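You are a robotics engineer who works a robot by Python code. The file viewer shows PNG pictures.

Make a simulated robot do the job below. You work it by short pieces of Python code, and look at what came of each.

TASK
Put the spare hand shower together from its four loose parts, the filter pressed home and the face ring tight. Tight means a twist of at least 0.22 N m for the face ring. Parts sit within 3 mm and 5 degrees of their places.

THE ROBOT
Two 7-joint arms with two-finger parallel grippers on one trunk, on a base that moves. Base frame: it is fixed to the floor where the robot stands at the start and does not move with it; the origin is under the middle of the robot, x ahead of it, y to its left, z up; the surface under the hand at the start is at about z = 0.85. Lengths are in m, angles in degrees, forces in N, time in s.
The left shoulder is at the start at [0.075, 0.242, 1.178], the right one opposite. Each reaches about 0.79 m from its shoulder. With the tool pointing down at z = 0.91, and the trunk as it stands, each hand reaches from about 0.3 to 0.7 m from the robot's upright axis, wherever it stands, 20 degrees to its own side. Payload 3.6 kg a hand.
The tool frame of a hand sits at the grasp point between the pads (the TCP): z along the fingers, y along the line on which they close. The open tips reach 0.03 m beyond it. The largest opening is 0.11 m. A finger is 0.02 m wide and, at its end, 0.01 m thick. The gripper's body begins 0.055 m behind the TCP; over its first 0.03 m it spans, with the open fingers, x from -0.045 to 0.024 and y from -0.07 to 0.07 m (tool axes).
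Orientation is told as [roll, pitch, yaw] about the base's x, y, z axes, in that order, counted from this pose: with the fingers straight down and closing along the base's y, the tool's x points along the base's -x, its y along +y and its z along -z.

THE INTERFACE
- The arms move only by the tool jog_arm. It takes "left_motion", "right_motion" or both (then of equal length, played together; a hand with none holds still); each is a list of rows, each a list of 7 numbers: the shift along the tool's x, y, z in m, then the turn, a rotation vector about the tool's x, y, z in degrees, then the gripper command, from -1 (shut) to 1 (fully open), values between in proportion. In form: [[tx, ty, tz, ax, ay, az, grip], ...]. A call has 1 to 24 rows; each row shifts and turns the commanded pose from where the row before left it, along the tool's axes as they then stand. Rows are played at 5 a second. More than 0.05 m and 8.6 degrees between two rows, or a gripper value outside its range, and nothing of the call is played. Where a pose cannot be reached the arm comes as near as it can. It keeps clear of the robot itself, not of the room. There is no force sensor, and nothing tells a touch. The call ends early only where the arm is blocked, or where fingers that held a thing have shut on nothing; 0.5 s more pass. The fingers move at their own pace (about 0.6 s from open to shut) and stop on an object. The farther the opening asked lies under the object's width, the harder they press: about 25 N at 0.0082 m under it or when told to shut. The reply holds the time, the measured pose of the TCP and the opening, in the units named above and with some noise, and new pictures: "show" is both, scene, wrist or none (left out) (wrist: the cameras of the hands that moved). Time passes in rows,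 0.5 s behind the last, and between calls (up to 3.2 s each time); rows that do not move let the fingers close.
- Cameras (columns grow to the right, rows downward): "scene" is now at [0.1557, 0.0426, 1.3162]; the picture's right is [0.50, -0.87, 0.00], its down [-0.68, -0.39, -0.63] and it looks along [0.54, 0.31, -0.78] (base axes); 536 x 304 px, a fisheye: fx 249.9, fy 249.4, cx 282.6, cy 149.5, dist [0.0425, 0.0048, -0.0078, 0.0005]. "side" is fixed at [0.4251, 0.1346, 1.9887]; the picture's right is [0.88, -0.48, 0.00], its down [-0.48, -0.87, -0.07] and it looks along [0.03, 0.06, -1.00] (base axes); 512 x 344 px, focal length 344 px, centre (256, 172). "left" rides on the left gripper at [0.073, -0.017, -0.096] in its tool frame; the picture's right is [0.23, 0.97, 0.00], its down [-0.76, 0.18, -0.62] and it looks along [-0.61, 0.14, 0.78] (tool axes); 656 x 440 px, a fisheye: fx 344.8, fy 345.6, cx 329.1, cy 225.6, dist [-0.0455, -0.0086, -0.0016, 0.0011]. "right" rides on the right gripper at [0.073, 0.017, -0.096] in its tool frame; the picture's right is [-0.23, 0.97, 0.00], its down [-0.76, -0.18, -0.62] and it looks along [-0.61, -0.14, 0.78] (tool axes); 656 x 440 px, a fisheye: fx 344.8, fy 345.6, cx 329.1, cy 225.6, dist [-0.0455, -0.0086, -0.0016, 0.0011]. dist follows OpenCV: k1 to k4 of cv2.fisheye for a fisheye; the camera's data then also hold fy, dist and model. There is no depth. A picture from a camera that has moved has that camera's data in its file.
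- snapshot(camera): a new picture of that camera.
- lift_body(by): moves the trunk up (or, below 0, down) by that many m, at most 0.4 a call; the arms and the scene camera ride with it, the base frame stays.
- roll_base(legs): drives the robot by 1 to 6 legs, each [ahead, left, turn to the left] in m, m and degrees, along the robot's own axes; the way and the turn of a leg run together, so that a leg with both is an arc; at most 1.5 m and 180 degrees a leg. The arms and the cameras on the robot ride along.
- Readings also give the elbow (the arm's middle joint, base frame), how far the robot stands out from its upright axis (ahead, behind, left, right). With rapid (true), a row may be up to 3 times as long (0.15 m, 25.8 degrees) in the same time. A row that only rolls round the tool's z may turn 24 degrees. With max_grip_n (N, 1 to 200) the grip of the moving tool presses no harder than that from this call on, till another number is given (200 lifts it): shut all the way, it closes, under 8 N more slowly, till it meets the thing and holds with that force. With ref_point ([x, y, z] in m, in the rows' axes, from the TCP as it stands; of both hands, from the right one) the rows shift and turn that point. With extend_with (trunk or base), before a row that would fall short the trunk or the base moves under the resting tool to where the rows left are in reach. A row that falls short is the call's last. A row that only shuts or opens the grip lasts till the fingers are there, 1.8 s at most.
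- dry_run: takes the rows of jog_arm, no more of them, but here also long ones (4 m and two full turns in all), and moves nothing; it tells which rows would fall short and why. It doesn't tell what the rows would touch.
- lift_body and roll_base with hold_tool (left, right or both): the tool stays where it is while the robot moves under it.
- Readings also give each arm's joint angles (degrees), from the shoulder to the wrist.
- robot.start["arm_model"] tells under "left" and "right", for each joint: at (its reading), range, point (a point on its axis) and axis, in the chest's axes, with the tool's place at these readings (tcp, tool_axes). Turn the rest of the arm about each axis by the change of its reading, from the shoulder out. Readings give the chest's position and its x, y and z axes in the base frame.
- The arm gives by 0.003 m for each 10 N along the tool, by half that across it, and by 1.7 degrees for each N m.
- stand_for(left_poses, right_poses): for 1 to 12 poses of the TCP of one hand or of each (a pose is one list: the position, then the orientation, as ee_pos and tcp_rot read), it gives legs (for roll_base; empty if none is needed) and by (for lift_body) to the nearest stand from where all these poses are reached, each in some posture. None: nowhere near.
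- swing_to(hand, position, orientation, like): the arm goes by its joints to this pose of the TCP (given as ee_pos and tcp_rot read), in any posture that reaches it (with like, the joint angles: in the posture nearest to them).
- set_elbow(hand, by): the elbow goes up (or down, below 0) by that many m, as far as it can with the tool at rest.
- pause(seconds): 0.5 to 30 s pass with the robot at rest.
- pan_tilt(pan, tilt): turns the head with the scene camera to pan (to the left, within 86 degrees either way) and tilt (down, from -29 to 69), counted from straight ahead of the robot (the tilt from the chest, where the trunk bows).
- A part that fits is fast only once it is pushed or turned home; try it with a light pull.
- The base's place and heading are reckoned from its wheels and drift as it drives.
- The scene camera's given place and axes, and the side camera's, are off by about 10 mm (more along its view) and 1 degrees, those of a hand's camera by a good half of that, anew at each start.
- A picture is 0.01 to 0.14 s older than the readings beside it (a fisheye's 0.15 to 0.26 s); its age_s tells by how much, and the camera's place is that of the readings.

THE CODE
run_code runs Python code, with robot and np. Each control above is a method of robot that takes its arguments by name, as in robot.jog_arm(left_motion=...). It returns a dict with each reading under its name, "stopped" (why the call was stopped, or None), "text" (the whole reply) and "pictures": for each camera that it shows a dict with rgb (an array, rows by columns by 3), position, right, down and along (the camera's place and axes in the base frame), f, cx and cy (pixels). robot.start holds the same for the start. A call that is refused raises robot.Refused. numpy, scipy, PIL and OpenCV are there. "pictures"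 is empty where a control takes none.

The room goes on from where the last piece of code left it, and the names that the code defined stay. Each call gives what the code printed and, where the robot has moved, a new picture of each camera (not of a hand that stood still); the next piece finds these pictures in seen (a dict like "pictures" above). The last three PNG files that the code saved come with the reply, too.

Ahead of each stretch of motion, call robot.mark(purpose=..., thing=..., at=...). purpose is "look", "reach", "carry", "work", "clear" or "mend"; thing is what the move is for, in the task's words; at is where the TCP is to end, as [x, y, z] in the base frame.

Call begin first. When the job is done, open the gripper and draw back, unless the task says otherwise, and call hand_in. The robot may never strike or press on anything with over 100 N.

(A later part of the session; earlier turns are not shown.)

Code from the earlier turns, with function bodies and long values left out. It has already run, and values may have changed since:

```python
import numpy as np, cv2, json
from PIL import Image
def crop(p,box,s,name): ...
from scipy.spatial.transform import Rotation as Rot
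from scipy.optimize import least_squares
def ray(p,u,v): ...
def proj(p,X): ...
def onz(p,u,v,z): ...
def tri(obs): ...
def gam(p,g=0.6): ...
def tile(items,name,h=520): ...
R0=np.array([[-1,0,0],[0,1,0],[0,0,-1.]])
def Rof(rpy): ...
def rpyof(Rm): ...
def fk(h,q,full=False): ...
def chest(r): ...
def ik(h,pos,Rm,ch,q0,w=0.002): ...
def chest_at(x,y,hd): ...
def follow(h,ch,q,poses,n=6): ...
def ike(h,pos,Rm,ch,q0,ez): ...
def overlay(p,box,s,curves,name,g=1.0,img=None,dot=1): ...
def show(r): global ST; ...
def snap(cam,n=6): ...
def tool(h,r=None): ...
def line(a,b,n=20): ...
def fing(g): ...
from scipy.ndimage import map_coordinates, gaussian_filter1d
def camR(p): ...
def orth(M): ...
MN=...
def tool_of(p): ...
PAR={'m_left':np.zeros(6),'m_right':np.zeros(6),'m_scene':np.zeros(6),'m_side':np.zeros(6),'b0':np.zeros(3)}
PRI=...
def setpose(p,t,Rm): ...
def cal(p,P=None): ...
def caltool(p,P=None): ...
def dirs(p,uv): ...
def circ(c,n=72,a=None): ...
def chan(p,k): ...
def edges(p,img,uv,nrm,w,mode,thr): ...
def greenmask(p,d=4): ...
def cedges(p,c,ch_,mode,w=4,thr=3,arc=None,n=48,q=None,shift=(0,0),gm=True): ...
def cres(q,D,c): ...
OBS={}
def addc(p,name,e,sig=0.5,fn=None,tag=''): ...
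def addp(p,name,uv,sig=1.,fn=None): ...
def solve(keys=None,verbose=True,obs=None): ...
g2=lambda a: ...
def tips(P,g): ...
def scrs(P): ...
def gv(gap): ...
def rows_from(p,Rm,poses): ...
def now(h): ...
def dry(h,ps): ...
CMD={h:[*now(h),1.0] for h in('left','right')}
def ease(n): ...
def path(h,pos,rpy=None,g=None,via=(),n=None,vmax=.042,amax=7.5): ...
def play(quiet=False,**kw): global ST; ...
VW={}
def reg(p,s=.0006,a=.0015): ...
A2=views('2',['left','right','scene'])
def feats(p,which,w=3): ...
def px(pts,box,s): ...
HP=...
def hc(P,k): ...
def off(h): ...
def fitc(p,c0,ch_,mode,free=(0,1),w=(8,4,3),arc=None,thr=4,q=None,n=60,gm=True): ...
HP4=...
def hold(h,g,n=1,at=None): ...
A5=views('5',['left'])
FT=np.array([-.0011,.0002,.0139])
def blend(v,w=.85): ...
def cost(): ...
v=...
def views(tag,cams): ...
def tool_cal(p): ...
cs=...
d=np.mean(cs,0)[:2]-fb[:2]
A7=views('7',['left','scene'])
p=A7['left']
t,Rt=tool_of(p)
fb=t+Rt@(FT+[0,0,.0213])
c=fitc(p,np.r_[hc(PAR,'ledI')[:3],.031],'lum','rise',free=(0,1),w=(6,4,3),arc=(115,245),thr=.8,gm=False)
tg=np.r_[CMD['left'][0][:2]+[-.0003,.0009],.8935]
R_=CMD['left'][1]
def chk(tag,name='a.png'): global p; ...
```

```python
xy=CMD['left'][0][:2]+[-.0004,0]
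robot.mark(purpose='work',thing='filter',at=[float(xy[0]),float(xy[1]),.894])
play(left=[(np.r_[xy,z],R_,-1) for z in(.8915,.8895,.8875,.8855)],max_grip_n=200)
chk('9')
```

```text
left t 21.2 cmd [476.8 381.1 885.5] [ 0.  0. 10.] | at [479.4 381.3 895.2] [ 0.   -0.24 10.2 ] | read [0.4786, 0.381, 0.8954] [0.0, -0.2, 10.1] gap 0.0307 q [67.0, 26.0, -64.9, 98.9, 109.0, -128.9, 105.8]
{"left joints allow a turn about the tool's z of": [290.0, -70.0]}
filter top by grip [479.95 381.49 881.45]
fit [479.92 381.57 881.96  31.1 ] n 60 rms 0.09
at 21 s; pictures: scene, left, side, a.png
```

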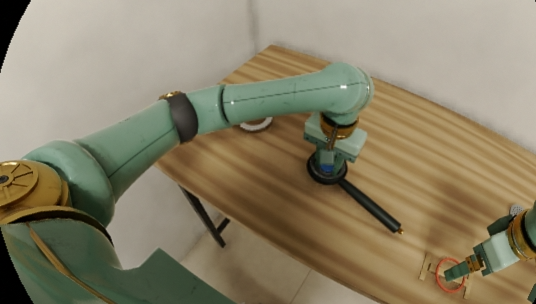

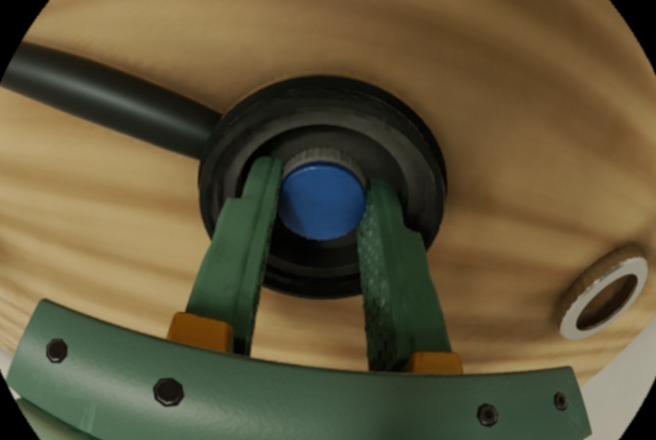

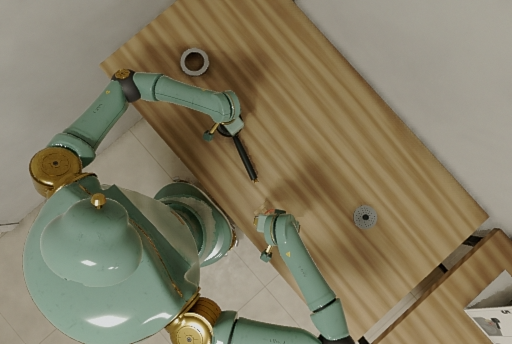

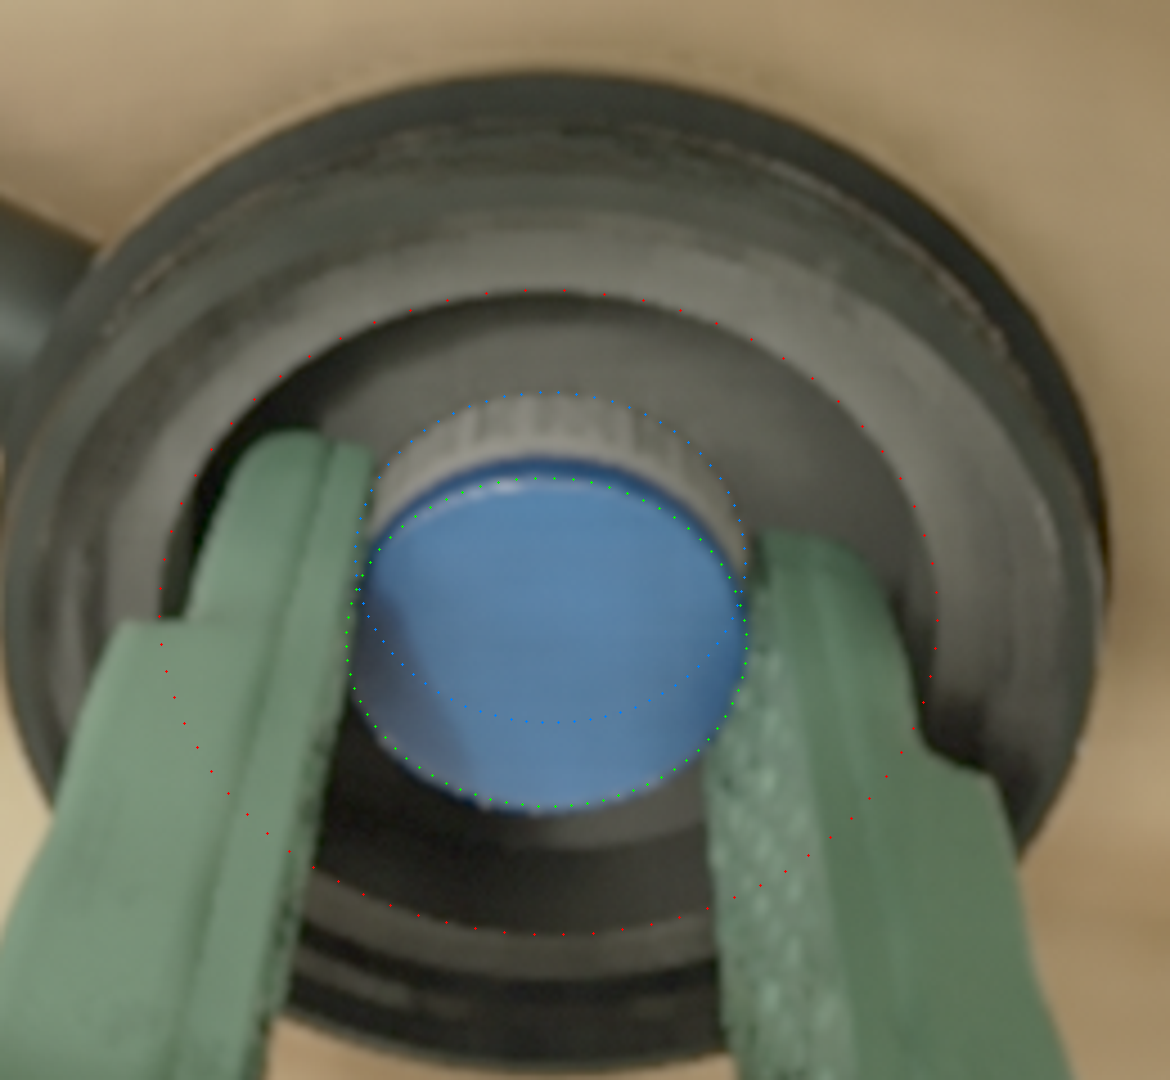

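```python
def toolview(p):
    q=caltool(p); return setpose(p,R0@q['position'],R0@camR(q))   # frame at the TCP, z up
def headrel(v):
    q=toolview(v); t,Rt=tool_of(v); c0=np.r_[0.001,0,hc(PAR,'ledI')[2]-t[2],.0306]
    c=c0.copy()
    for w_ in(6,4,3):
        e=np.r_[cedges(v,c,'lum','rise',w_,.5,(100,260),50,q=q,gm=False),cedges(v,c,'lum','rise',w_,.3,(-25,25),20,q=q,gm=False)]; D=dirs(v,e)
        s=least_squares(lambda x:cres(q,D,np.r_[x,.0306]),c[:3],x_scale=.001,loss='soft_l1',f_scale=.5); c[:3]=s.x
    print(v['name'],'ledge rel',(c*1000).round(2),len(e),np.sqrt(np.mean(s.fun**2)).round(2),'tcp z',round(t[2]*1000,1)); return c
for k in('7left','8left','9left'):
    headrel(VW[k]); fitc(VW[k],[.001,0,-.0139,.0159],'blue','fall',free=(0,1),arc=(150,210),q=toolview(VW[k]))
```

```text
7left ledge rel [  0.96   1.23 -25.99  30.6 ] 70 0.2 tcp z 907.1
fit [ -0.66  -0.18 -13.9   15.9 ] n 60 rms 0.06
8left ledge rel [ -0.1    0.08 -15.98  30.6 ] 70 0.15 tcp z 897.6
fit [ -0.62  -0.27 -13.9   15.9 ] n 60 rms 0.12
9left ledge rel [ -0.     0.08 -11.81  30.6 ] 70 0.17 tcp z 895.3
fit [ -0.62  -0.29 -13.9   15.9 ] n 60 rms 0.11
at 21 s; pictures: none, as the robot has not moved
```

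```python
xy=xy+[.0006,0]
robot.mark(purpose='work',thing='filter',at=[float(xy[0]),float(xy[1]),.898])
play(left=[(np.r_[xy,z],R_,-1) for z in(.889,.893,.8955,.898)])
chk('10'); headrel(p); fitc(p,[.001,0,-.0139,.0159],'blue','fall',free=(0,1),arc=(150,210),q=toolview(p))
```

```text
left t 22.5 cmd [477.4 381.1 898. ] [ 0.  0. 10.] | at [478.1 380.5 896.4] [ 0.12 -0.06 10.14] | read [0.4758, 0.3802, 0.8979] [0.0, -0.2, 10.2] gap 0.0307 q [67.7, 26.2, -65.5, 99.5, 109.8, -129.1, 106.7]
{"left joints allow a turn about the tool's z of": [290.0, -70.0]}
filter top by grip [477.58 380.71 883.56]
fit [478.92 381.34 881.96  31.77] n 60 rms 0.1
10left ledge rel [ -0.1    0.08 -11.65  30.6 ] 70 0.15 tcp z 897.5
fit [ -0.62  -0.3  -13.9   15.9 ] n 60 rms 0.16
at 22 s; pictures: scene, side, a.png
```

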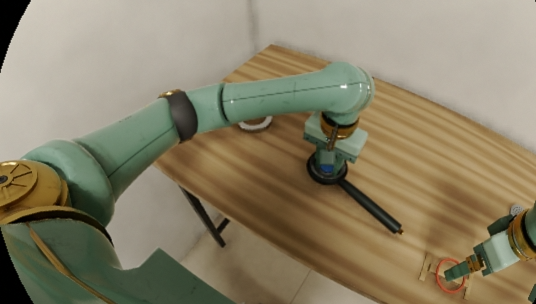

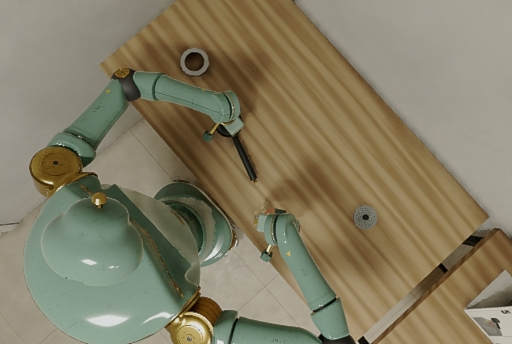

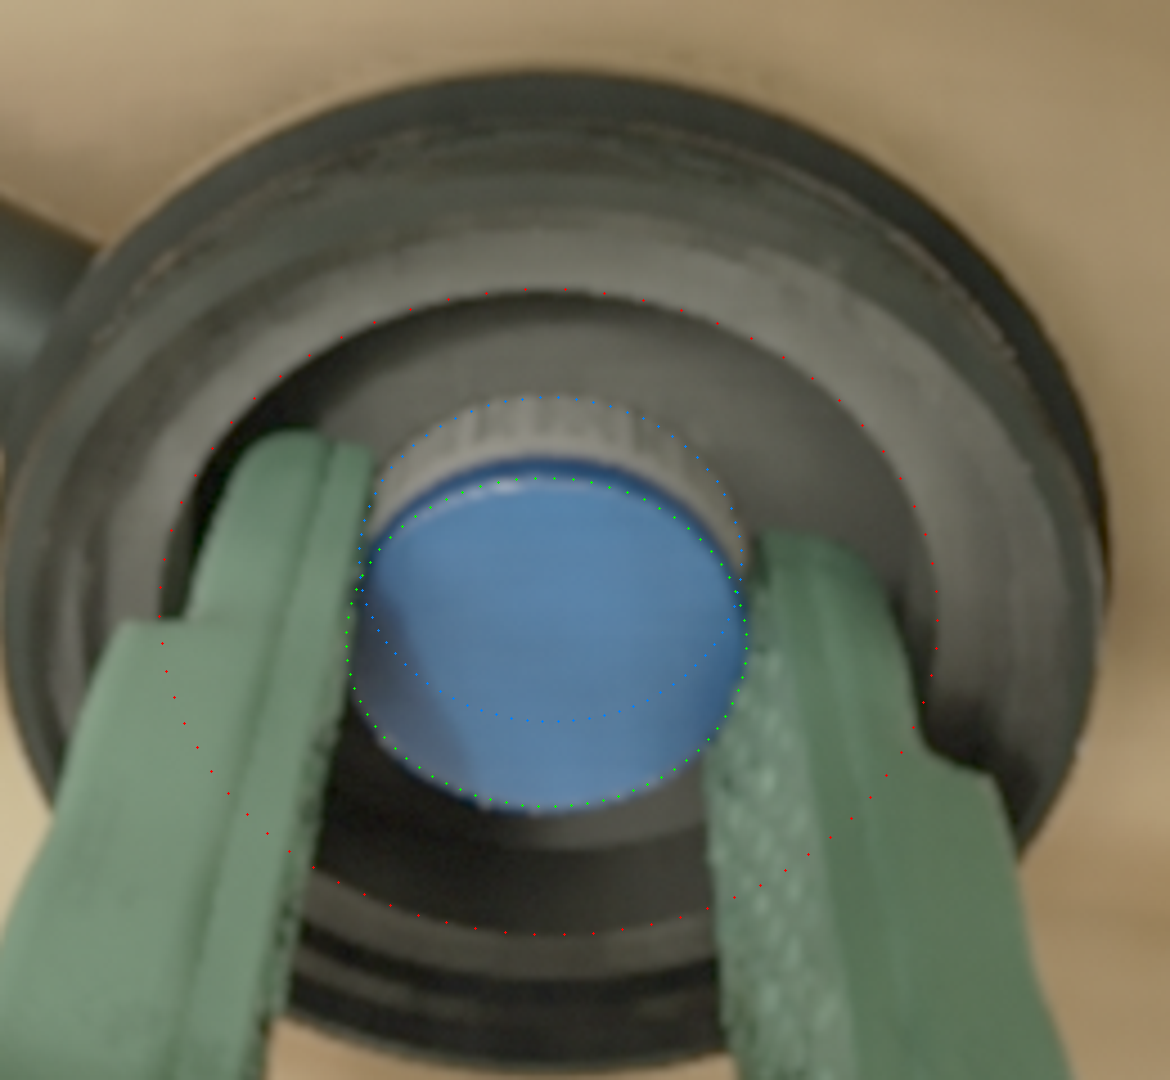

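```python
for nm,box,H in(('2left',(0,125),HP),('4left',(0,190),HP4)):
    v=VW[nm]; q=cal(v); o={}
    for k in('boreT','boreB'):
        D=dirs(v,px(H[k],box,9)); s=least_squares(lambda z:cres(q,D,np.r_[PAR['head'][:2],z,.0164]),[.865],x_scale=.001); o[k]=(round(s.x[0]*1000,1),np.abs(s.fun).max().round(1))
    print(nm,o)
print('ledge',hc(PAR,'ledI')[2],'filter h',PAR['filter'][2]-PAR['tab'][0])
q=toolview(p)
c=fitc(p,[0,0,-.0135,.0159],'blue','fall',free=(0,1,2),arc=(-60,60),q=q,thr=2)
c=fitc(p,[0,0,-.0135,.0159],'blue','fall',free=(2,),arc=(-60,60),q=q,thr=2)
c=fitc(p,[0,0,-.025,.0162],'lum','fall',free=(2,),w=(3,3),arc=(130,230),q=q,thr=1,gm=False)
```

```text
2left {'boreT': (np.float64(868.7), np.float64(0.7)), 'boreB': (np.float64(859.8), np.float64(1.4))}
4left {'boreT': (np.float64(868.7), np.float64(0.6)), 'boreB': (np.float64(859.7), np.float64(0.8))}
ledge 0.8819583072300494 filter h 0.021283156790954494
fit [  3.13   0.53 -16.    15.9 ] n 54 rms 0.22
fit [  0.     0.   -12.44  15.9 ] n 53 rms 0.28
fit [  0.     0.   -24.81  16.2 ] n 59 rms 0.55
at 22 s; pictures: none, as the robot has not moved
```

```python
xy=xy+[.0006,0]
robot.mark(purpose='clear',thing='filter',at=[float(xy[0]),float(xy[1]),.925])
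g=gv(.036)
play(left=[(np.r_[xy,.8955],R_,-1),(np.r_[xy,.8938],R_,-1),(np.r_[xy,.8938],R_,g)]+[(np.r_[xy,z],R_,g) for z in(.896,.900,.905,.911,.918,.925)])
A=views('11',['left']); p=A['left']; headrel(p); crop(gam(p,.55),(200,40,460,280),4,'a.png');
```

```text
left t 24.5 cmd [478.  381.1 925. ] [ 0.  0. 10.] | at [479.5 381.7 925.7] [-0.03 -0.16 10.11] | read [0.4798, 0.3817, 0.9258] [-0.1, -0.2, 10.1] gap 0.0358 q [72.5, 26.9, -66.9, 100.4, 115.3, -130.2, 109.3]
{"left joints allow a turn about the tool's z of": [300.0, -70.0]}
11left ledge rel [ -0.57  -0.91 -37.23  30.6 ] 70 0.17 tcp z 925.8
at 25 s; pictures: scene, left, side, a.png
```

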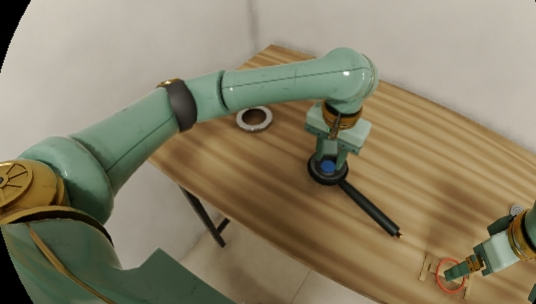

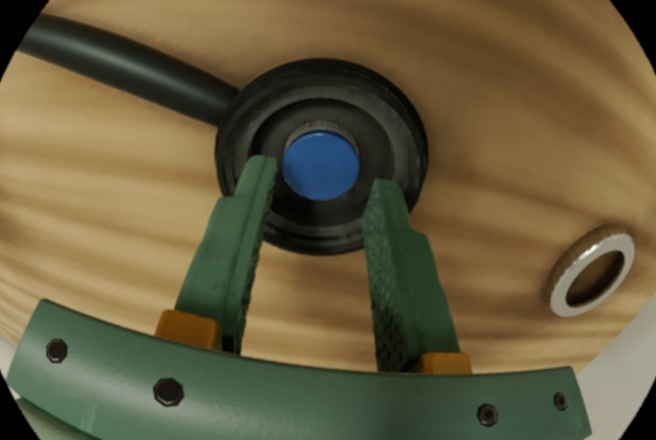

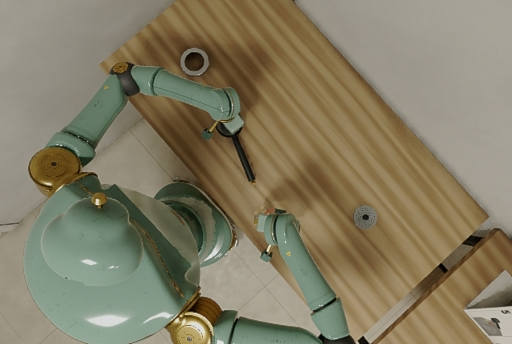

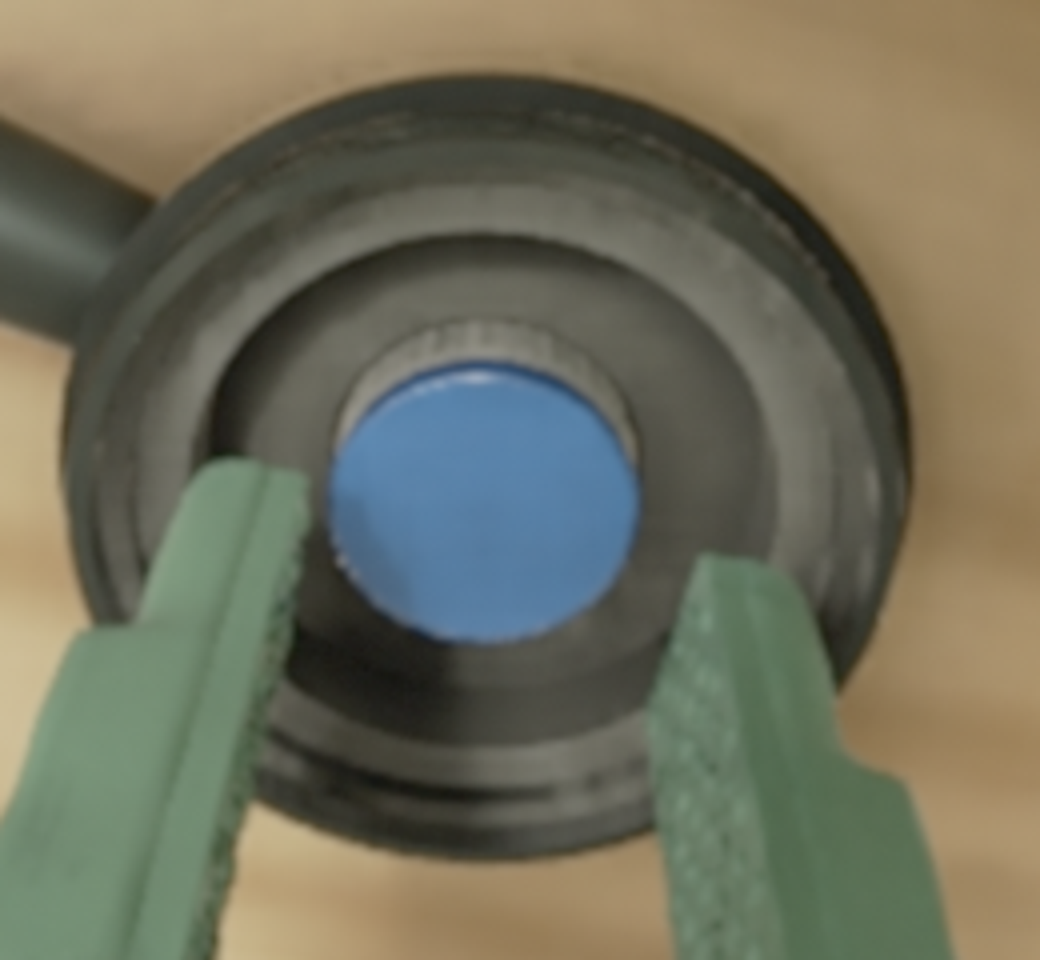

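```python
p11=p
A=views('12',['left','scene']); p=A['left']; headrel(p); print(now('left')[0],p['age_s'])
for v in(p11,p): fitc(v,PAR['ring'],'grey','rise',free=(0,1,2),thr=3); fitc(v,PAR['ring'],'grey','rise',free=(2,),thr=3)
tile([(gam(p11),(0,0,656,440)),(gam(p),(0,0,656,440))],'a.png',560)
tile([(A2['scene'],(295,135,415,245)),(A['scene'],(295,135,415,245))],'b.png',700)
```

```text
12left ledge rel [ -0.57  -0.91 -37.23  30.6 ] 70 0.18 tcp z 925.8
[0.47945805 0.38169331 0.92569863] 0.22
fit [481.69 624.21 876.62  33.45] n 60 rms 0.09
fit [479.76 622.02 877.92  33.45] n 60 rms 0.87
fit [481.7  624.23 876.62  33.45] n 60 rms 0.09
fit [479.76 622.02 877.92  33.45] n 60 rms 0.88
at 25 s; pictures: a.png, b.png
```

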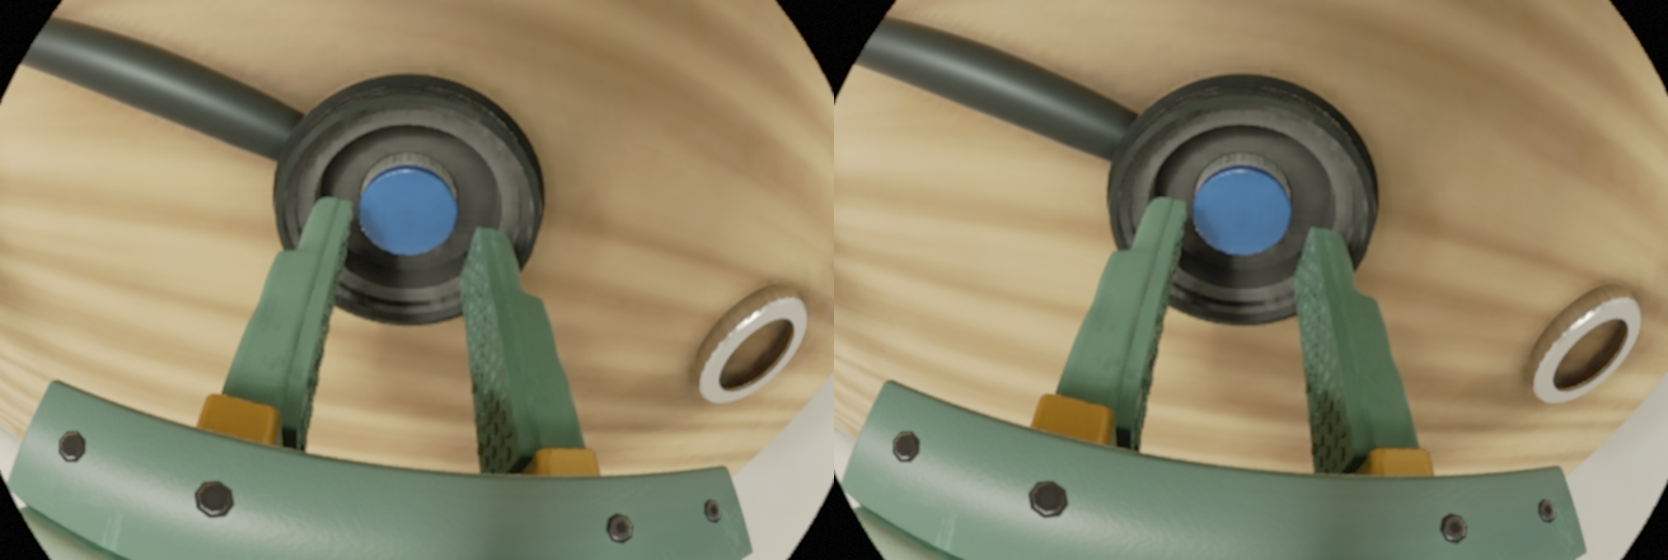

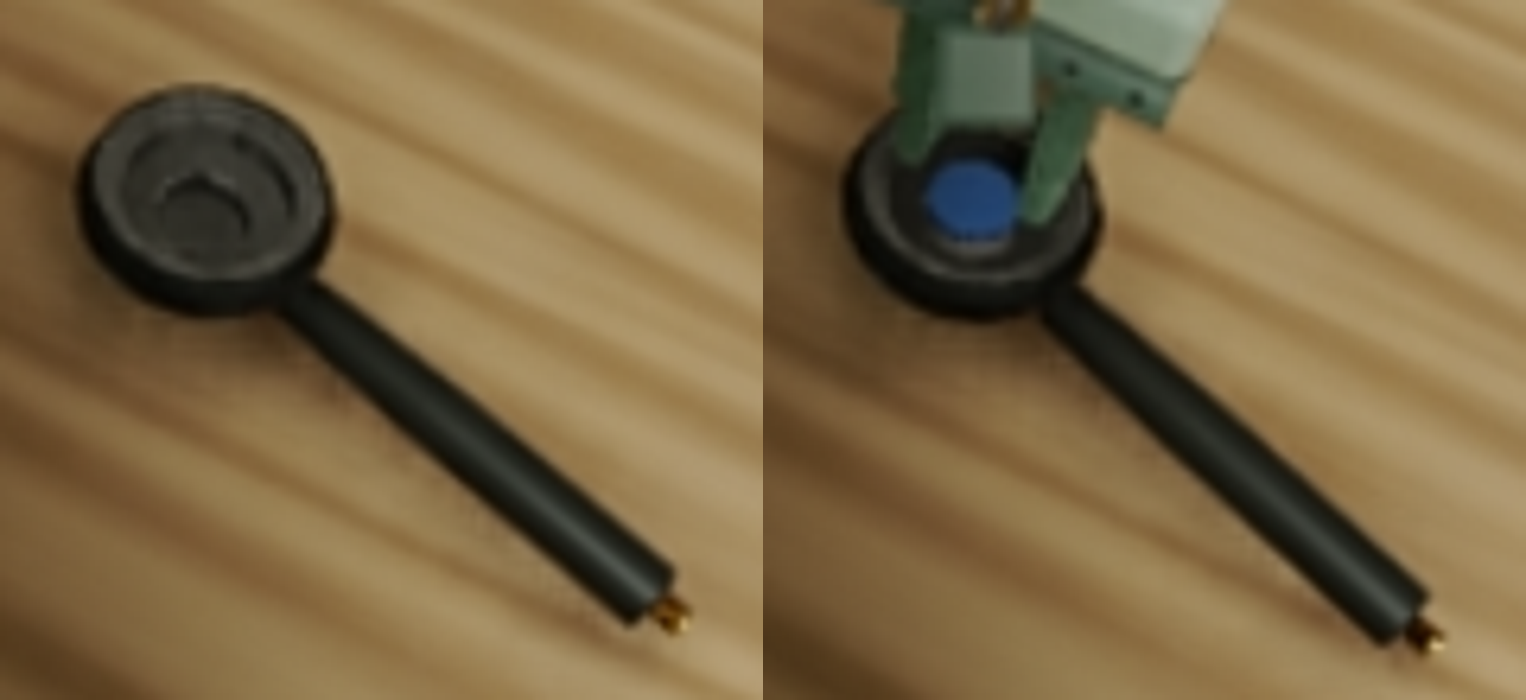

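```python
q=toolview(p); c=headrel(p)
# radial unwrap at the ledge level
def unwrap(v,q,c,r0,r1,name,g=.5):
    a=np.linspace(-np.pi,np.pi,1080); rr=np.linspace(r0,r1,int((r1-r0)*30000)+1)
    X=np.stack([c[0]+rr[:,None]*np.cos(a),c[1]+rr[:,None]*np.sin(a),np.full((len(rr),len(a)),c[2])],-1)
    uv=proj(q,X.reshape(-1,3)).reshape(len(rr),len(a),2).astype(np.float32)
    im=cv2.remap((255*(v['f64']/255)**g).astype(np.float32),uv[...,0],uv[...,1],cv2.INTER_CUBIC)
    im=np.clip((im-30)*1.7,0,255).astype(np.uint8)
    for r_ in range(int(np.ceil(r0*1000)),int(r1*1000)+1,2):
        y=int((r_/1000-r0)*30000); cv2.putText(im,str(r_),(0,y+4),0,.45,(255,255,0)); im[y:y+1,30::20]=(255,0,0)
    Image.fromarray(im).save(name)
unwrap(p,q,c,.026,.048,'a.png')
v=VW['10left']; unwrap(v,toolview(v),headrel(v),.026,.048,'b.png')
v=A2['right']; unwrap(v,cal(v),PAR['seal'],.026,.042,'c.png',1)
```

```text
12left ledge rel [ -0.57  -0.91 -37.23  30.6 ] 70 0.18 tcp z 925.8
10left ledge rel [ -0.1    0.08 -11.65  30.6 ] 70 0.15 tcp z 897.5
at 25 s; pictures: a.png, b.png, c.png
```

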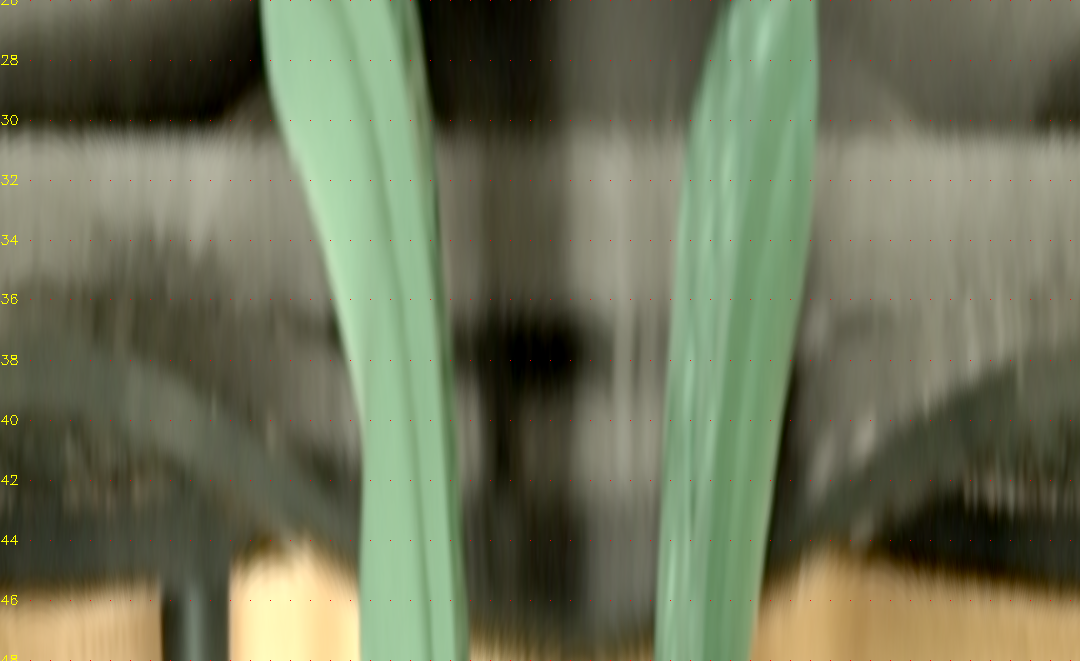

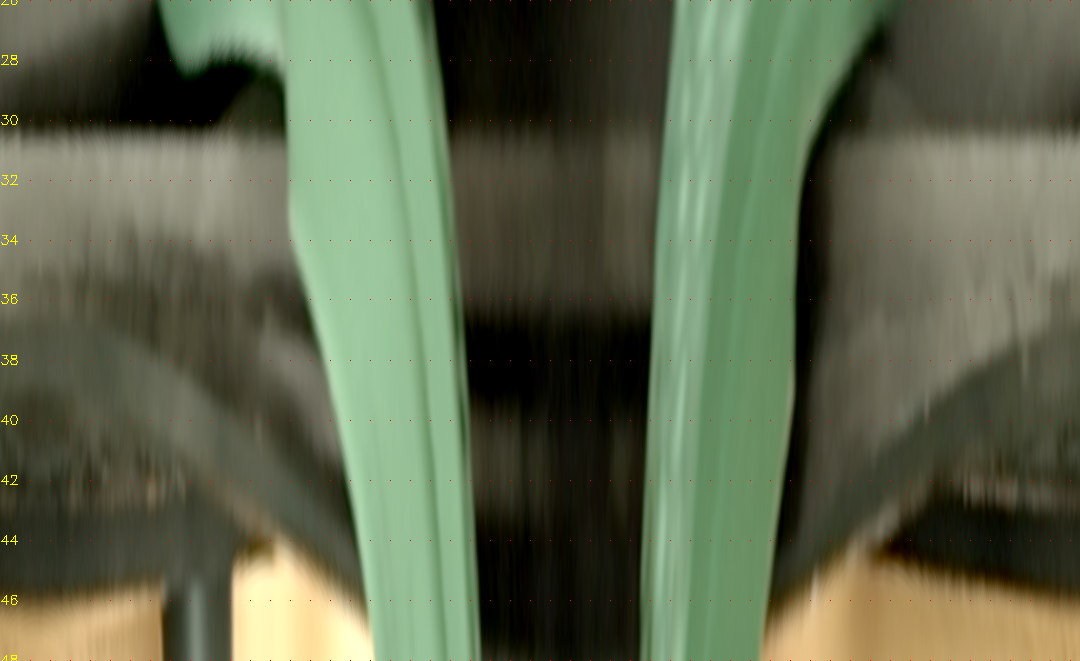

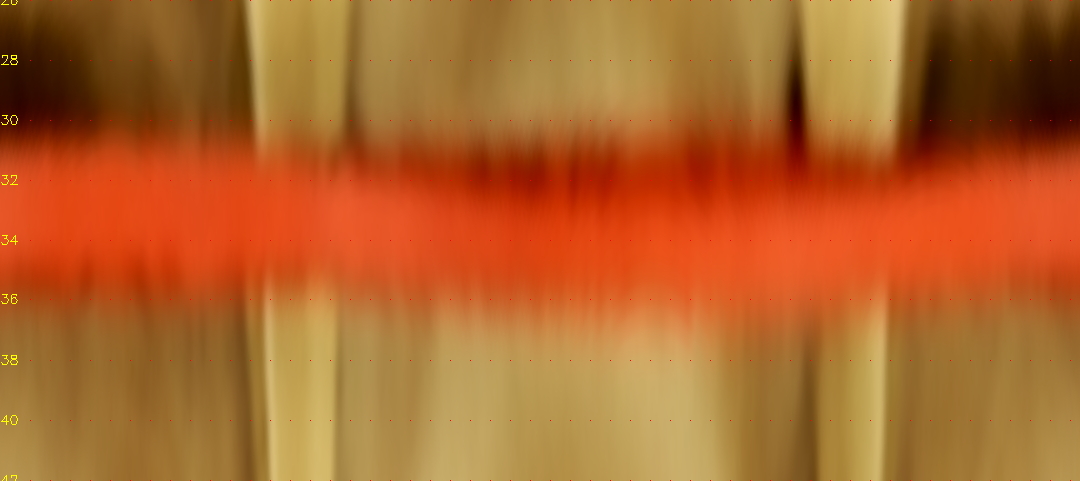

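```python
def rest(ps,n=1): return ps+[ps[-1]]*n
robot.mark(purpose='reach',thing='face ring',at=[.480,.622,.915])
play(left=rest(path('left',[.4795,.622,.915],[0,0,60],1.0,via=[[.478,.42,.955],[.48,.61,.955]])))
robot.mark(purpose='reach',thing='seal',at=[.4466,.0333,.889])
t,Rt=tool_cal(A2['right']); d=PAR['seal'][:3]-t; print(d)
play(right=rest(path('right',np.r_[CMD['right'][0][:2]+d[:2],.904],None,gv(.094),n=6)))
A13=views('13',['left','right','scene'])
for h,k,ch_,m in(('left','ring','grey','rise'),('right','seal','red','ridge')):
    v=A13[h]; c=fitc(v,PAR[k],ch_,m,free=(0,1,2),w=(12,10,10) if m=='ridge' else(8,4,3)); t,Rt=tool_of(v); print(h,'in tool',(Rt.T@(c[:3]-t)*1000).round(1))
```

```text
left t 27.2 cmd [479.5 622.  915. ] [ 0.  0. 60.] | at [480.4 623.3 915.7] [ 0.02  0.07 60.  ] | read [0.4791, 0.6223, 0.916] [0.0, 0.1, 60.0] gap 0.1094 q [69.0, 49.2, -57.2, 85.1, 111.1, -120.0, 116.0]
{"left joints allow a turn about the tool's z of": [300.0, -60.0]}
[-0.00110922  0.00295197 -0.08296374]
right t 28.8 cmd [445.9  35.  904. ] [ 0.  0. 50.] | at [447.9  33.5 902.9] [-0.13  0.   50.14] | read [0.4473, 0.0327, 0.9033] [0.0, 0.1, 50.2] gap 0.0942 q [106.0, 53.6, -116.7, 130.9, -125.5, 84.8, -162.7]
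{"right joints allow a turn about the tool's z of": [360.0, -20.0]}
fit [479.39 623.9  872.39  33.45] n 60 rms 0.14
left in tool [-0.8  0.6 44. ]
fit [446.77  33.11 870.16  33.36] n 60 rms 0.97
right in tool [ 0.3  0.7 33. ]
at 29 s; pictures: scene, right, left, side
```

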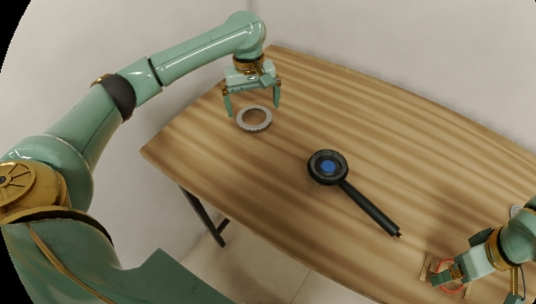

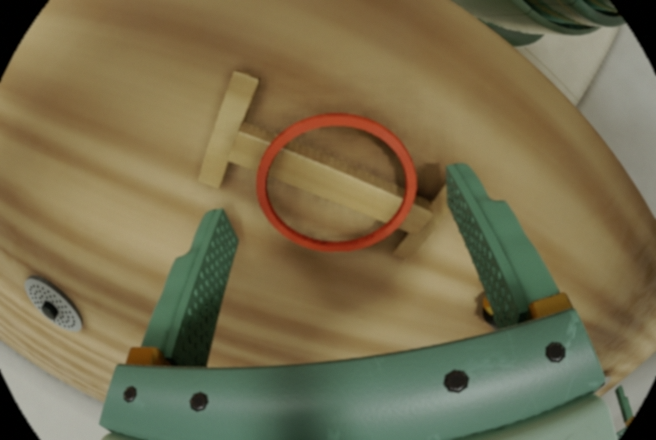

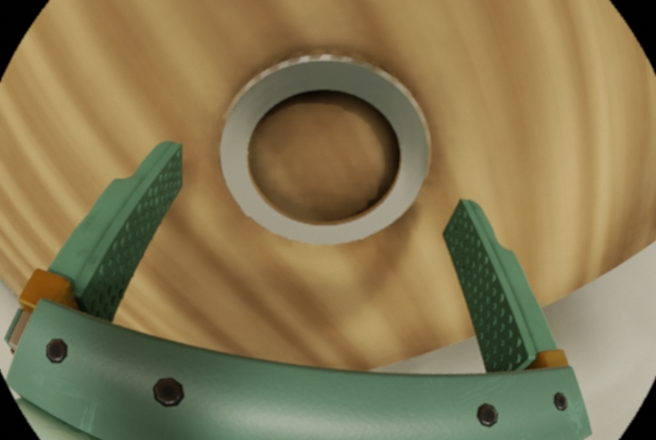

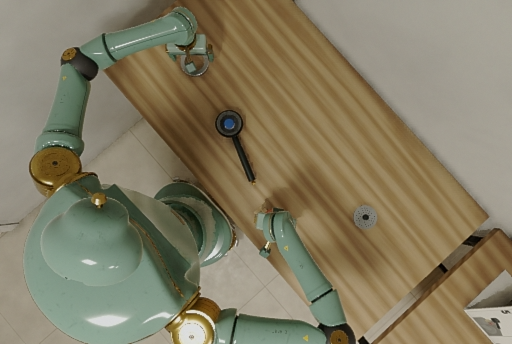

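```python
def band(p,X,q,w=12,gm=True):
    uv=proj(q,X); t=np.roll(uv,-1,0)-np.roll(uv,1,0); nr=np.c_[t[:,1],-t[:,0]]; nr/=np.linalg.norm(nr,axis=1)[:,None]
    f=p['f64']; img=f[...,0]-1.25*f[...,1]; s=np.arange(-w,w+.01,.25); out=[]; ws=[]; m=greenmask(p,3)
    for a,n in zip(uv,nr):
        xy=a+s[:,None]*n; pr=gaussian_filter1d(map_coordinates(img,[xy[:,1],xy[:,0]],order=1),2); i=np.argmax(pr)
        if pr[i]<25: continue
        l=i; r_=i; tl=(pr[i]+np.clip(pr[:6].mean(),-15,15))/2; tr=(pr[i]+np.clip(pr[-6:].mean(),-15,15))/2
        while l>0 and pr[l]>tl: l-=1
        while r_<len(s)-1 and pr[r_]>tr: r_+=1
        if l==0 or r_==len(s)-1: continue
        sl=s[l]+.25*(tl-pr[l])/(pr[l+1]-pr[l]); sr=s[r_]-.25*(tr-pr[r_])/(pr[r_-1]-pr[r_])
        if gm and any(m[int(round((a+x*n)[1])),int(round((a+x*n)[0]))] for x in(sl,sr)): continue
        out.append(a+(sl+sr)/2*n); ws.append(sr-sl)
    return np.array(out),np.array(ws)
for h in('left','right'): reg(A13[h],.0007)
for k in('2right','13right','0right','1right','0left'):
    v=VW[k]; e,w=band(v,circ(PAR['seal']),cal(v),14 if k[0] not in'0' and k!='1right' else 7); addc(v,'seal',e); print(k,len(e),w[::6].round(1))
feats(A13['left'],'r',7); feats(A13['right'],'p',5)
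for k in('4left','6left','3left'): PRI['v_'+k]=(np.zeros(6),[.001,.001,.003]+[.002]*3)
OBS.pop(('0left','ring_pt'))
solve(verbose=False); feats(A13['left'],'r',3); feats(A13['right'],'p',3); solve()
for h,k in(('left','ring'),('right','seal')):
    t,Rt=tool_cal(A13[h]); print(h,'in tool',(Rt.T@(PAR[k][:3]-t)*1000).round(1))
```

```text
2right 72 [ 7.8  7.6  9.   8.9  9.2  9.3 10.1  9.5  9.5  8.5  9.2  8.4]
13right 72 [10.1 10.2 10.9 11.  11.1 11.2 12.6 12.7 12.4 11.4 10.  10. ]
0right 72 [4.3 4.5 5.4 4.8 4.9 5.1 5.3 5.1 5.  4.6 4.9 4.9]
1right 72 [4.3 4.3 4.8 4.5 4.9 5.  4.9 4.7 4.6 4.4 5.2 4.5]
0left 72 [4.  4.1 4.4 4.2 4.6 4.7 4.8 3.9 3.6 3.9 4.7 4.4]
m_left [ 3.1 -1.9 11.1 -1.  -0.9  2.9] +- [0.3 2.  2.5 2.  1.8 1.5]
m_right [-3.6 -5.8 -2.1  4.6  9.4 -6.3] +- [0.3 2.  2.6 2.3 1.8 1.5]
m_scene [-0.9 -2.5 -4.3 14.3  5.7 -2. ] +- [3.  5.1 2.8 8.8 4.7 3.6]
m_side [ 6.2  0.9 -7.3  3.1  8.5  9.6] +- [8.5 8.5 4.9 7.4 7.4 3.1]
b0 [-0.2  0.2 -6.2] +- [0.8 1.  1.5]
tip [ 9.5 21.8] +- [0.2 3.2]
scr [ 22.6  45.5  25.  -70.4] +- [0.9 0.8 0.4 3.3]
filter [366.5 580.7 875.   16. ] +- [0.5 0.5 3.3 0.1]
seal [447.2  33.3 870.2  33.4] +- [0.7 0.5 3.4 0.1]
knob [ 715.1 -106.4  869.4    8. ] +- [ 2.9  1.7  4.  10. ]
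head [478.  381.1 889.1  41.1] +- [0.7 0.5 3.4 0.3]
ring [479.5 622.8 870.7  33.6] +- [0.6 0.6 3.3 0.1]
brass [459.2 170.1 871.5   5. ] +- [ 1.5  1.   4.2 10. ]
v_0left [-0.3 -0.1  0.2 -0.7  0.1 -0.5] +- [0.7 0.7 0.6 1.4 1.3 1.3]
v_0right [ 0.6  0.4  0.1  0.7 -0.9  0.1] +- [0.7 0.7 0.6 1.2 1.4 1.3]
v_1left [-0.3  1.1 -0.1  1.3  0.4  0.4] +- [0.7 0.8 0.7 1.7 1.3 1.4]
v_1right [ 0.1  0.4 -0.6 -0.5  0.2  1.6] +- [0.6 0.7 0.6 1.1 1.3 1.4]
v_2left [-0.2 -0.1  1.2 -0.9  0.1  0. ] +- [0.5 0.5 0.6 1.3 1.4 1.2]
v_2right [ 0.8  0.1 -1.4  0.1  0.4 -0.1] +- [0.6 0.6 0.8 1.4 1.4 1.3]
ringo [46.8] +- [0.2]
plate [ 715.9 -106.8  862.1   38.7] +- [1.7 1.  3.5 0.3]
boreT [-20.5  16.5] +- [0.4 0.2]
boreB [-29.5  16.5] +- [0.7 0.5]
floor [-20.5  30.5] +- [0.6 0.5]
ledI [-7.3 30.5] +- [0.4 0.2]
ledO [-5.1 34.4] +- [0.5 0.5]
stepI [-2.1 34.3] +- [0.5 0.6]
tab [853.5] +- [3.3]
fB [16.] +- [0.2]
f2 [357.8 527.1] +- [0.6 0.5]
v_3left [ 0.   0.4 -1.1  1.  -0.9 -0.8] +- [0.5 0.6 0.7 2.  2.  1.7]
v_4left [-0.1 -0.2  1.4  0.5  0.9 -0.4] +- [0.5 0.6 0.7 1.5 1.9 1.5]
v_6left [-0.1 -0.3 -0.8  1.6  0.1  0.6] +- [0.6 0.6 0.8 1.9 1.9 1.6]
v_5left [-0.1  0.1 -0.1 -0.   0.1  0.1] +- [0.8 0.7 0.6 1.5 1.5 1.5]
v_13left [ 0.1 -1.5 -0.3 -0.6 -0.  -0.1] +- [0.5 0.6 0.5 1.5 1.4 1.5]
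v_13right [-0.2 -0.3  1.  -0.2 -0.4 -1. ] +- [0.5 0.5 0.7 1.4 1.4 1.4]
{'left/tips': 0.5, 'left/scr': 0.31, 'right/tips': 0.58, 'right/scr': 0.2, '0scene/filter_pt': 0.1, '0side/filter_pt': 0.14, '0right/knob_pt': 0.4, '0side/knob_pt': 0.12, '0left/knob_pt': 0.43, '0left/head_pt': 0.77, '0right/head_pt': 1.14, '0scene/head_pt': 0.6, '0side/head_pt': 0.26, '0scene/ring_pt': 0.4, '0side/ring_pt': 0.15, '0left/brass_pt': 0.51, '0right/brass_pt': 0.5, '0scene/brass_pt': 0.27, '0side/brass_pt': 0.41, '1right/head_pt': 1.6, '1right/knob_pt': 0.52, '1right/brass_pt': 0.51, '1scene/filter_pt': 0.53, '1scene/ring_pt': 0.39, '1scene/head_pt': 0.6, '1scene/brass_pt': 0.23, '2right/knob_pt': 0.66, '0left/filter': 0.14, '0left/seal': 0.19, '0right/filter': 0.27, '0right/seal': 0.11, '0right/ring': 0.47, '0right/ringo': 0.13, '0right/plate': 0.2, '1left/filter': 0.15, '1left/ring': 0.35, '1left/ringo': 0.21, '1right/filter': 0.14, '1right/seal': 0.17, '1right/ring': 0.3, '1right/ringo': 0.31, '1right/plate': 0.16, '2left/filter': 0.13, '2left/ring': 0.19, '2left/ringo': 0.15, '2right/seal': 0.2, '2right/plate': 0.12, '0side/seal': 0.15, '0side/plate': 0.11, '0scene/seal': 0.12, '1scene/seal': 0.09, '2left/boreT': 0.47, '2left/boreB': 0.81, '2left/ledI': 0.66, '2left/ledO': 0.27, '2left/stepI': 0.55, '2left/head': 0.69, 'geo/a': 0.99, '0left/boreT': 0.41, '0left/ledI': 0.2, '2left/ringB': 0.71, '2left/filtB': 0.21, '0scene/filtB': 0.25, '0left/filtB': 0.18, '0right/filtB': 0.35, '3left/f2': 0.13, '3left/ring': 0.14, '4left/f2': 0.13, '4left/ring': 0.12, '3left/filtB': 0.48, '4left/boreT': 0.45, '4left/ledI': 0.36, '4left/ledO': 0.61, '4left/stepI': 0.43, '4left/head': 0.41, '6left/boreT': 0.49, '6left/ledI': 0.26, '6left/ring': 0.27, '6left/ringo': 0.17, '5left/ring': 0.12, '13right/seal':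 0.16, '13left/ring': 0.39, '13left/ringo': 0.39, '13right/plate': 0.47}
left in tool [-1.2  0.8 45.3]
right in tool [-0.5  0.6 34. ]
at 29 s; pictures: none, as the robot has not moved
```

```python
Rr=CMD['right'][1]; tg=CMD['right'][0]+Rr@np.array([-.0003,.0005,.0157])
robot.mark(purpose='reach',thing='seal',at=list(map(float,tg)))
ps=path('right',tg,None,None,n=4)
play(right=ps+hold('right',-1,2,ps[-1]),max_grip_n=6)
def sealrel(v,c0,free=(0,1,2),tilt=True):
    q=toolview(v); x=np.r_[c0,0,0]
    def pts3(x): return x[:3]+circ([0,0,0,PAR['seal'][3]])@Rot.from_rotvec([x[3],x[4],0]).as_matrix().T
    for it in range(2):
        e,w=band(v,pts3(x),q,18); D=dirs(v,e)
        def f(x):
            Rt=Rot.from_rotvec([x[3],x[4],0]).as_matrix(); q2=setpose(q,Rt.T@(q['position']-x[:3]),Rt.T@camR(q))
            return np.r_[cres(q2,D,np.r_[0,0,0,PAR['seal'][3]]),x[3:]*(0 if tilt else 1e4)]
        s=least_squares(f,x,x_scale=.001,loss='soft_l1',f_scale=.5); x=s.x
    print('seal rel',(x[:3]*1000).round(2),'tilt',np.degrees(x[3:]).round(2),len(e),np.sqrt(np.mean(s.fun**2)).round(2)); return x
A=views('14',['right']); p=A['right']; sealrel(p,[0,0,-.0183]); sealrel(p,[0,0,-.0183],tilt=False)
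```

```text
right t 32.0 cmd [445.7  35.5 888.3] [ 0.  0. 50.] | at [449.1  34.9 887.7] [ 0.09  0.15 49.96] | read [0.4461, 0.0346, 0.888] [0.0, 0.2, 50.1] gap 0.0711 q [103.9, 52.7, -117.4, 129.6, -126.9, 83.3, -161.7]
{"right joints allow a turn about the tool's z of": [360.0, -20.0]}
seal rel [ -0.39  -0.11 -16.74] tilt [-0.09 -0.28] 62 0.12
seal rel [ -0.51  -0.09 -16.52] tilt [-0. -0.] 62 0.15
at 32 s; pictures: scene, right, side
```

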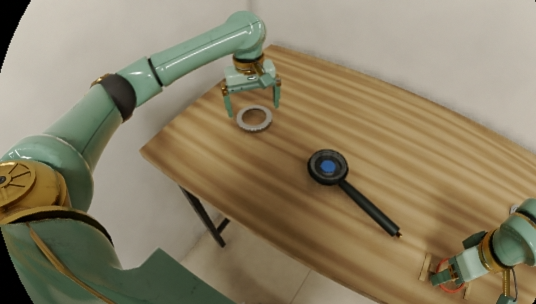

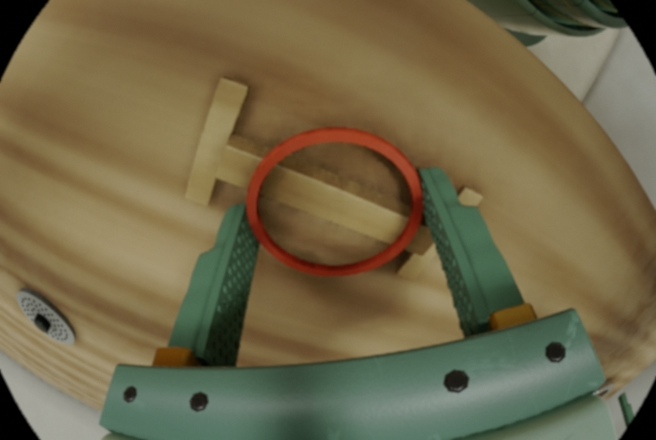

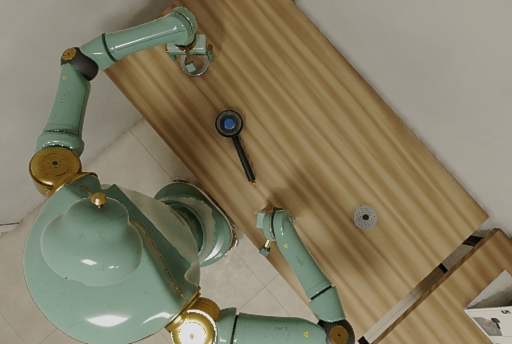

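```python
p0=CMD['right'][0]; tg=np.array([.4785,.382,.923])
robot.mark(purpose='carry',thing='seal',at=[.4785,.381,.912])
ps=path('right',tg,[0,0,40],None,via=[p0+[0,0,.09],tg+[0,0,.045]],n=14); print([(a*1000).round(0) for a,b,c in ps])
play(right=rest(ps))
A=views('15',['right','scene']); p=A['right']; xs=sealrel(p,[0,0,-.0167]); c=headrel(p)
overlay(toolview(p),(215,60,455,290),4.6,[circ(c),circ(np.r_[c[:2],c[2]+.0073,.0411]),circ(np.r_[c[:2],c[2]-.0015,.0159])],'a.png',g=.55);
```

```text
[array([446.,  37., 897.]), array([447.,  45., 912.]), array([448.,  64., 927.]), array([451.,  92., 939.]), array([454., 125., 947.]), array([458., 162., 953.]), array([461., 201., 956.]), array([465., 239., 957.]), array([469., 277., 955.]), array([472., 311., 952.]), array([475., 340., 947.]), array([477., 364., 940.]), array([478., 378., 931.]), array([478., 382., 923.])]
right t 35.2 cmd [478.5 382.  923. ] [ 0.  0. 40.] | at [476.9 383.1 922.3] [-0.05 -0.02 40.21] | read [0.4778, 0.3812, 0.9214] [0.0, -0.1, 40.3] gap 0.0711 q [99.6, -11.9, -104.9, 63.0, -109.8, 91.9, -159.7]
{"right joints allow a turn about the tool's z of": [350.0, -10.0]}
seal rel [ -0.42  -0.15 -16.98] tilt [-0.22 -0.39] 61 0.18
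15right ledge rel [ -0.79  -0.83 -40.91  30.6 ] 60 0.87 tcp z 921.7
at 35 s; pictures: scene, right, side, a.png
```

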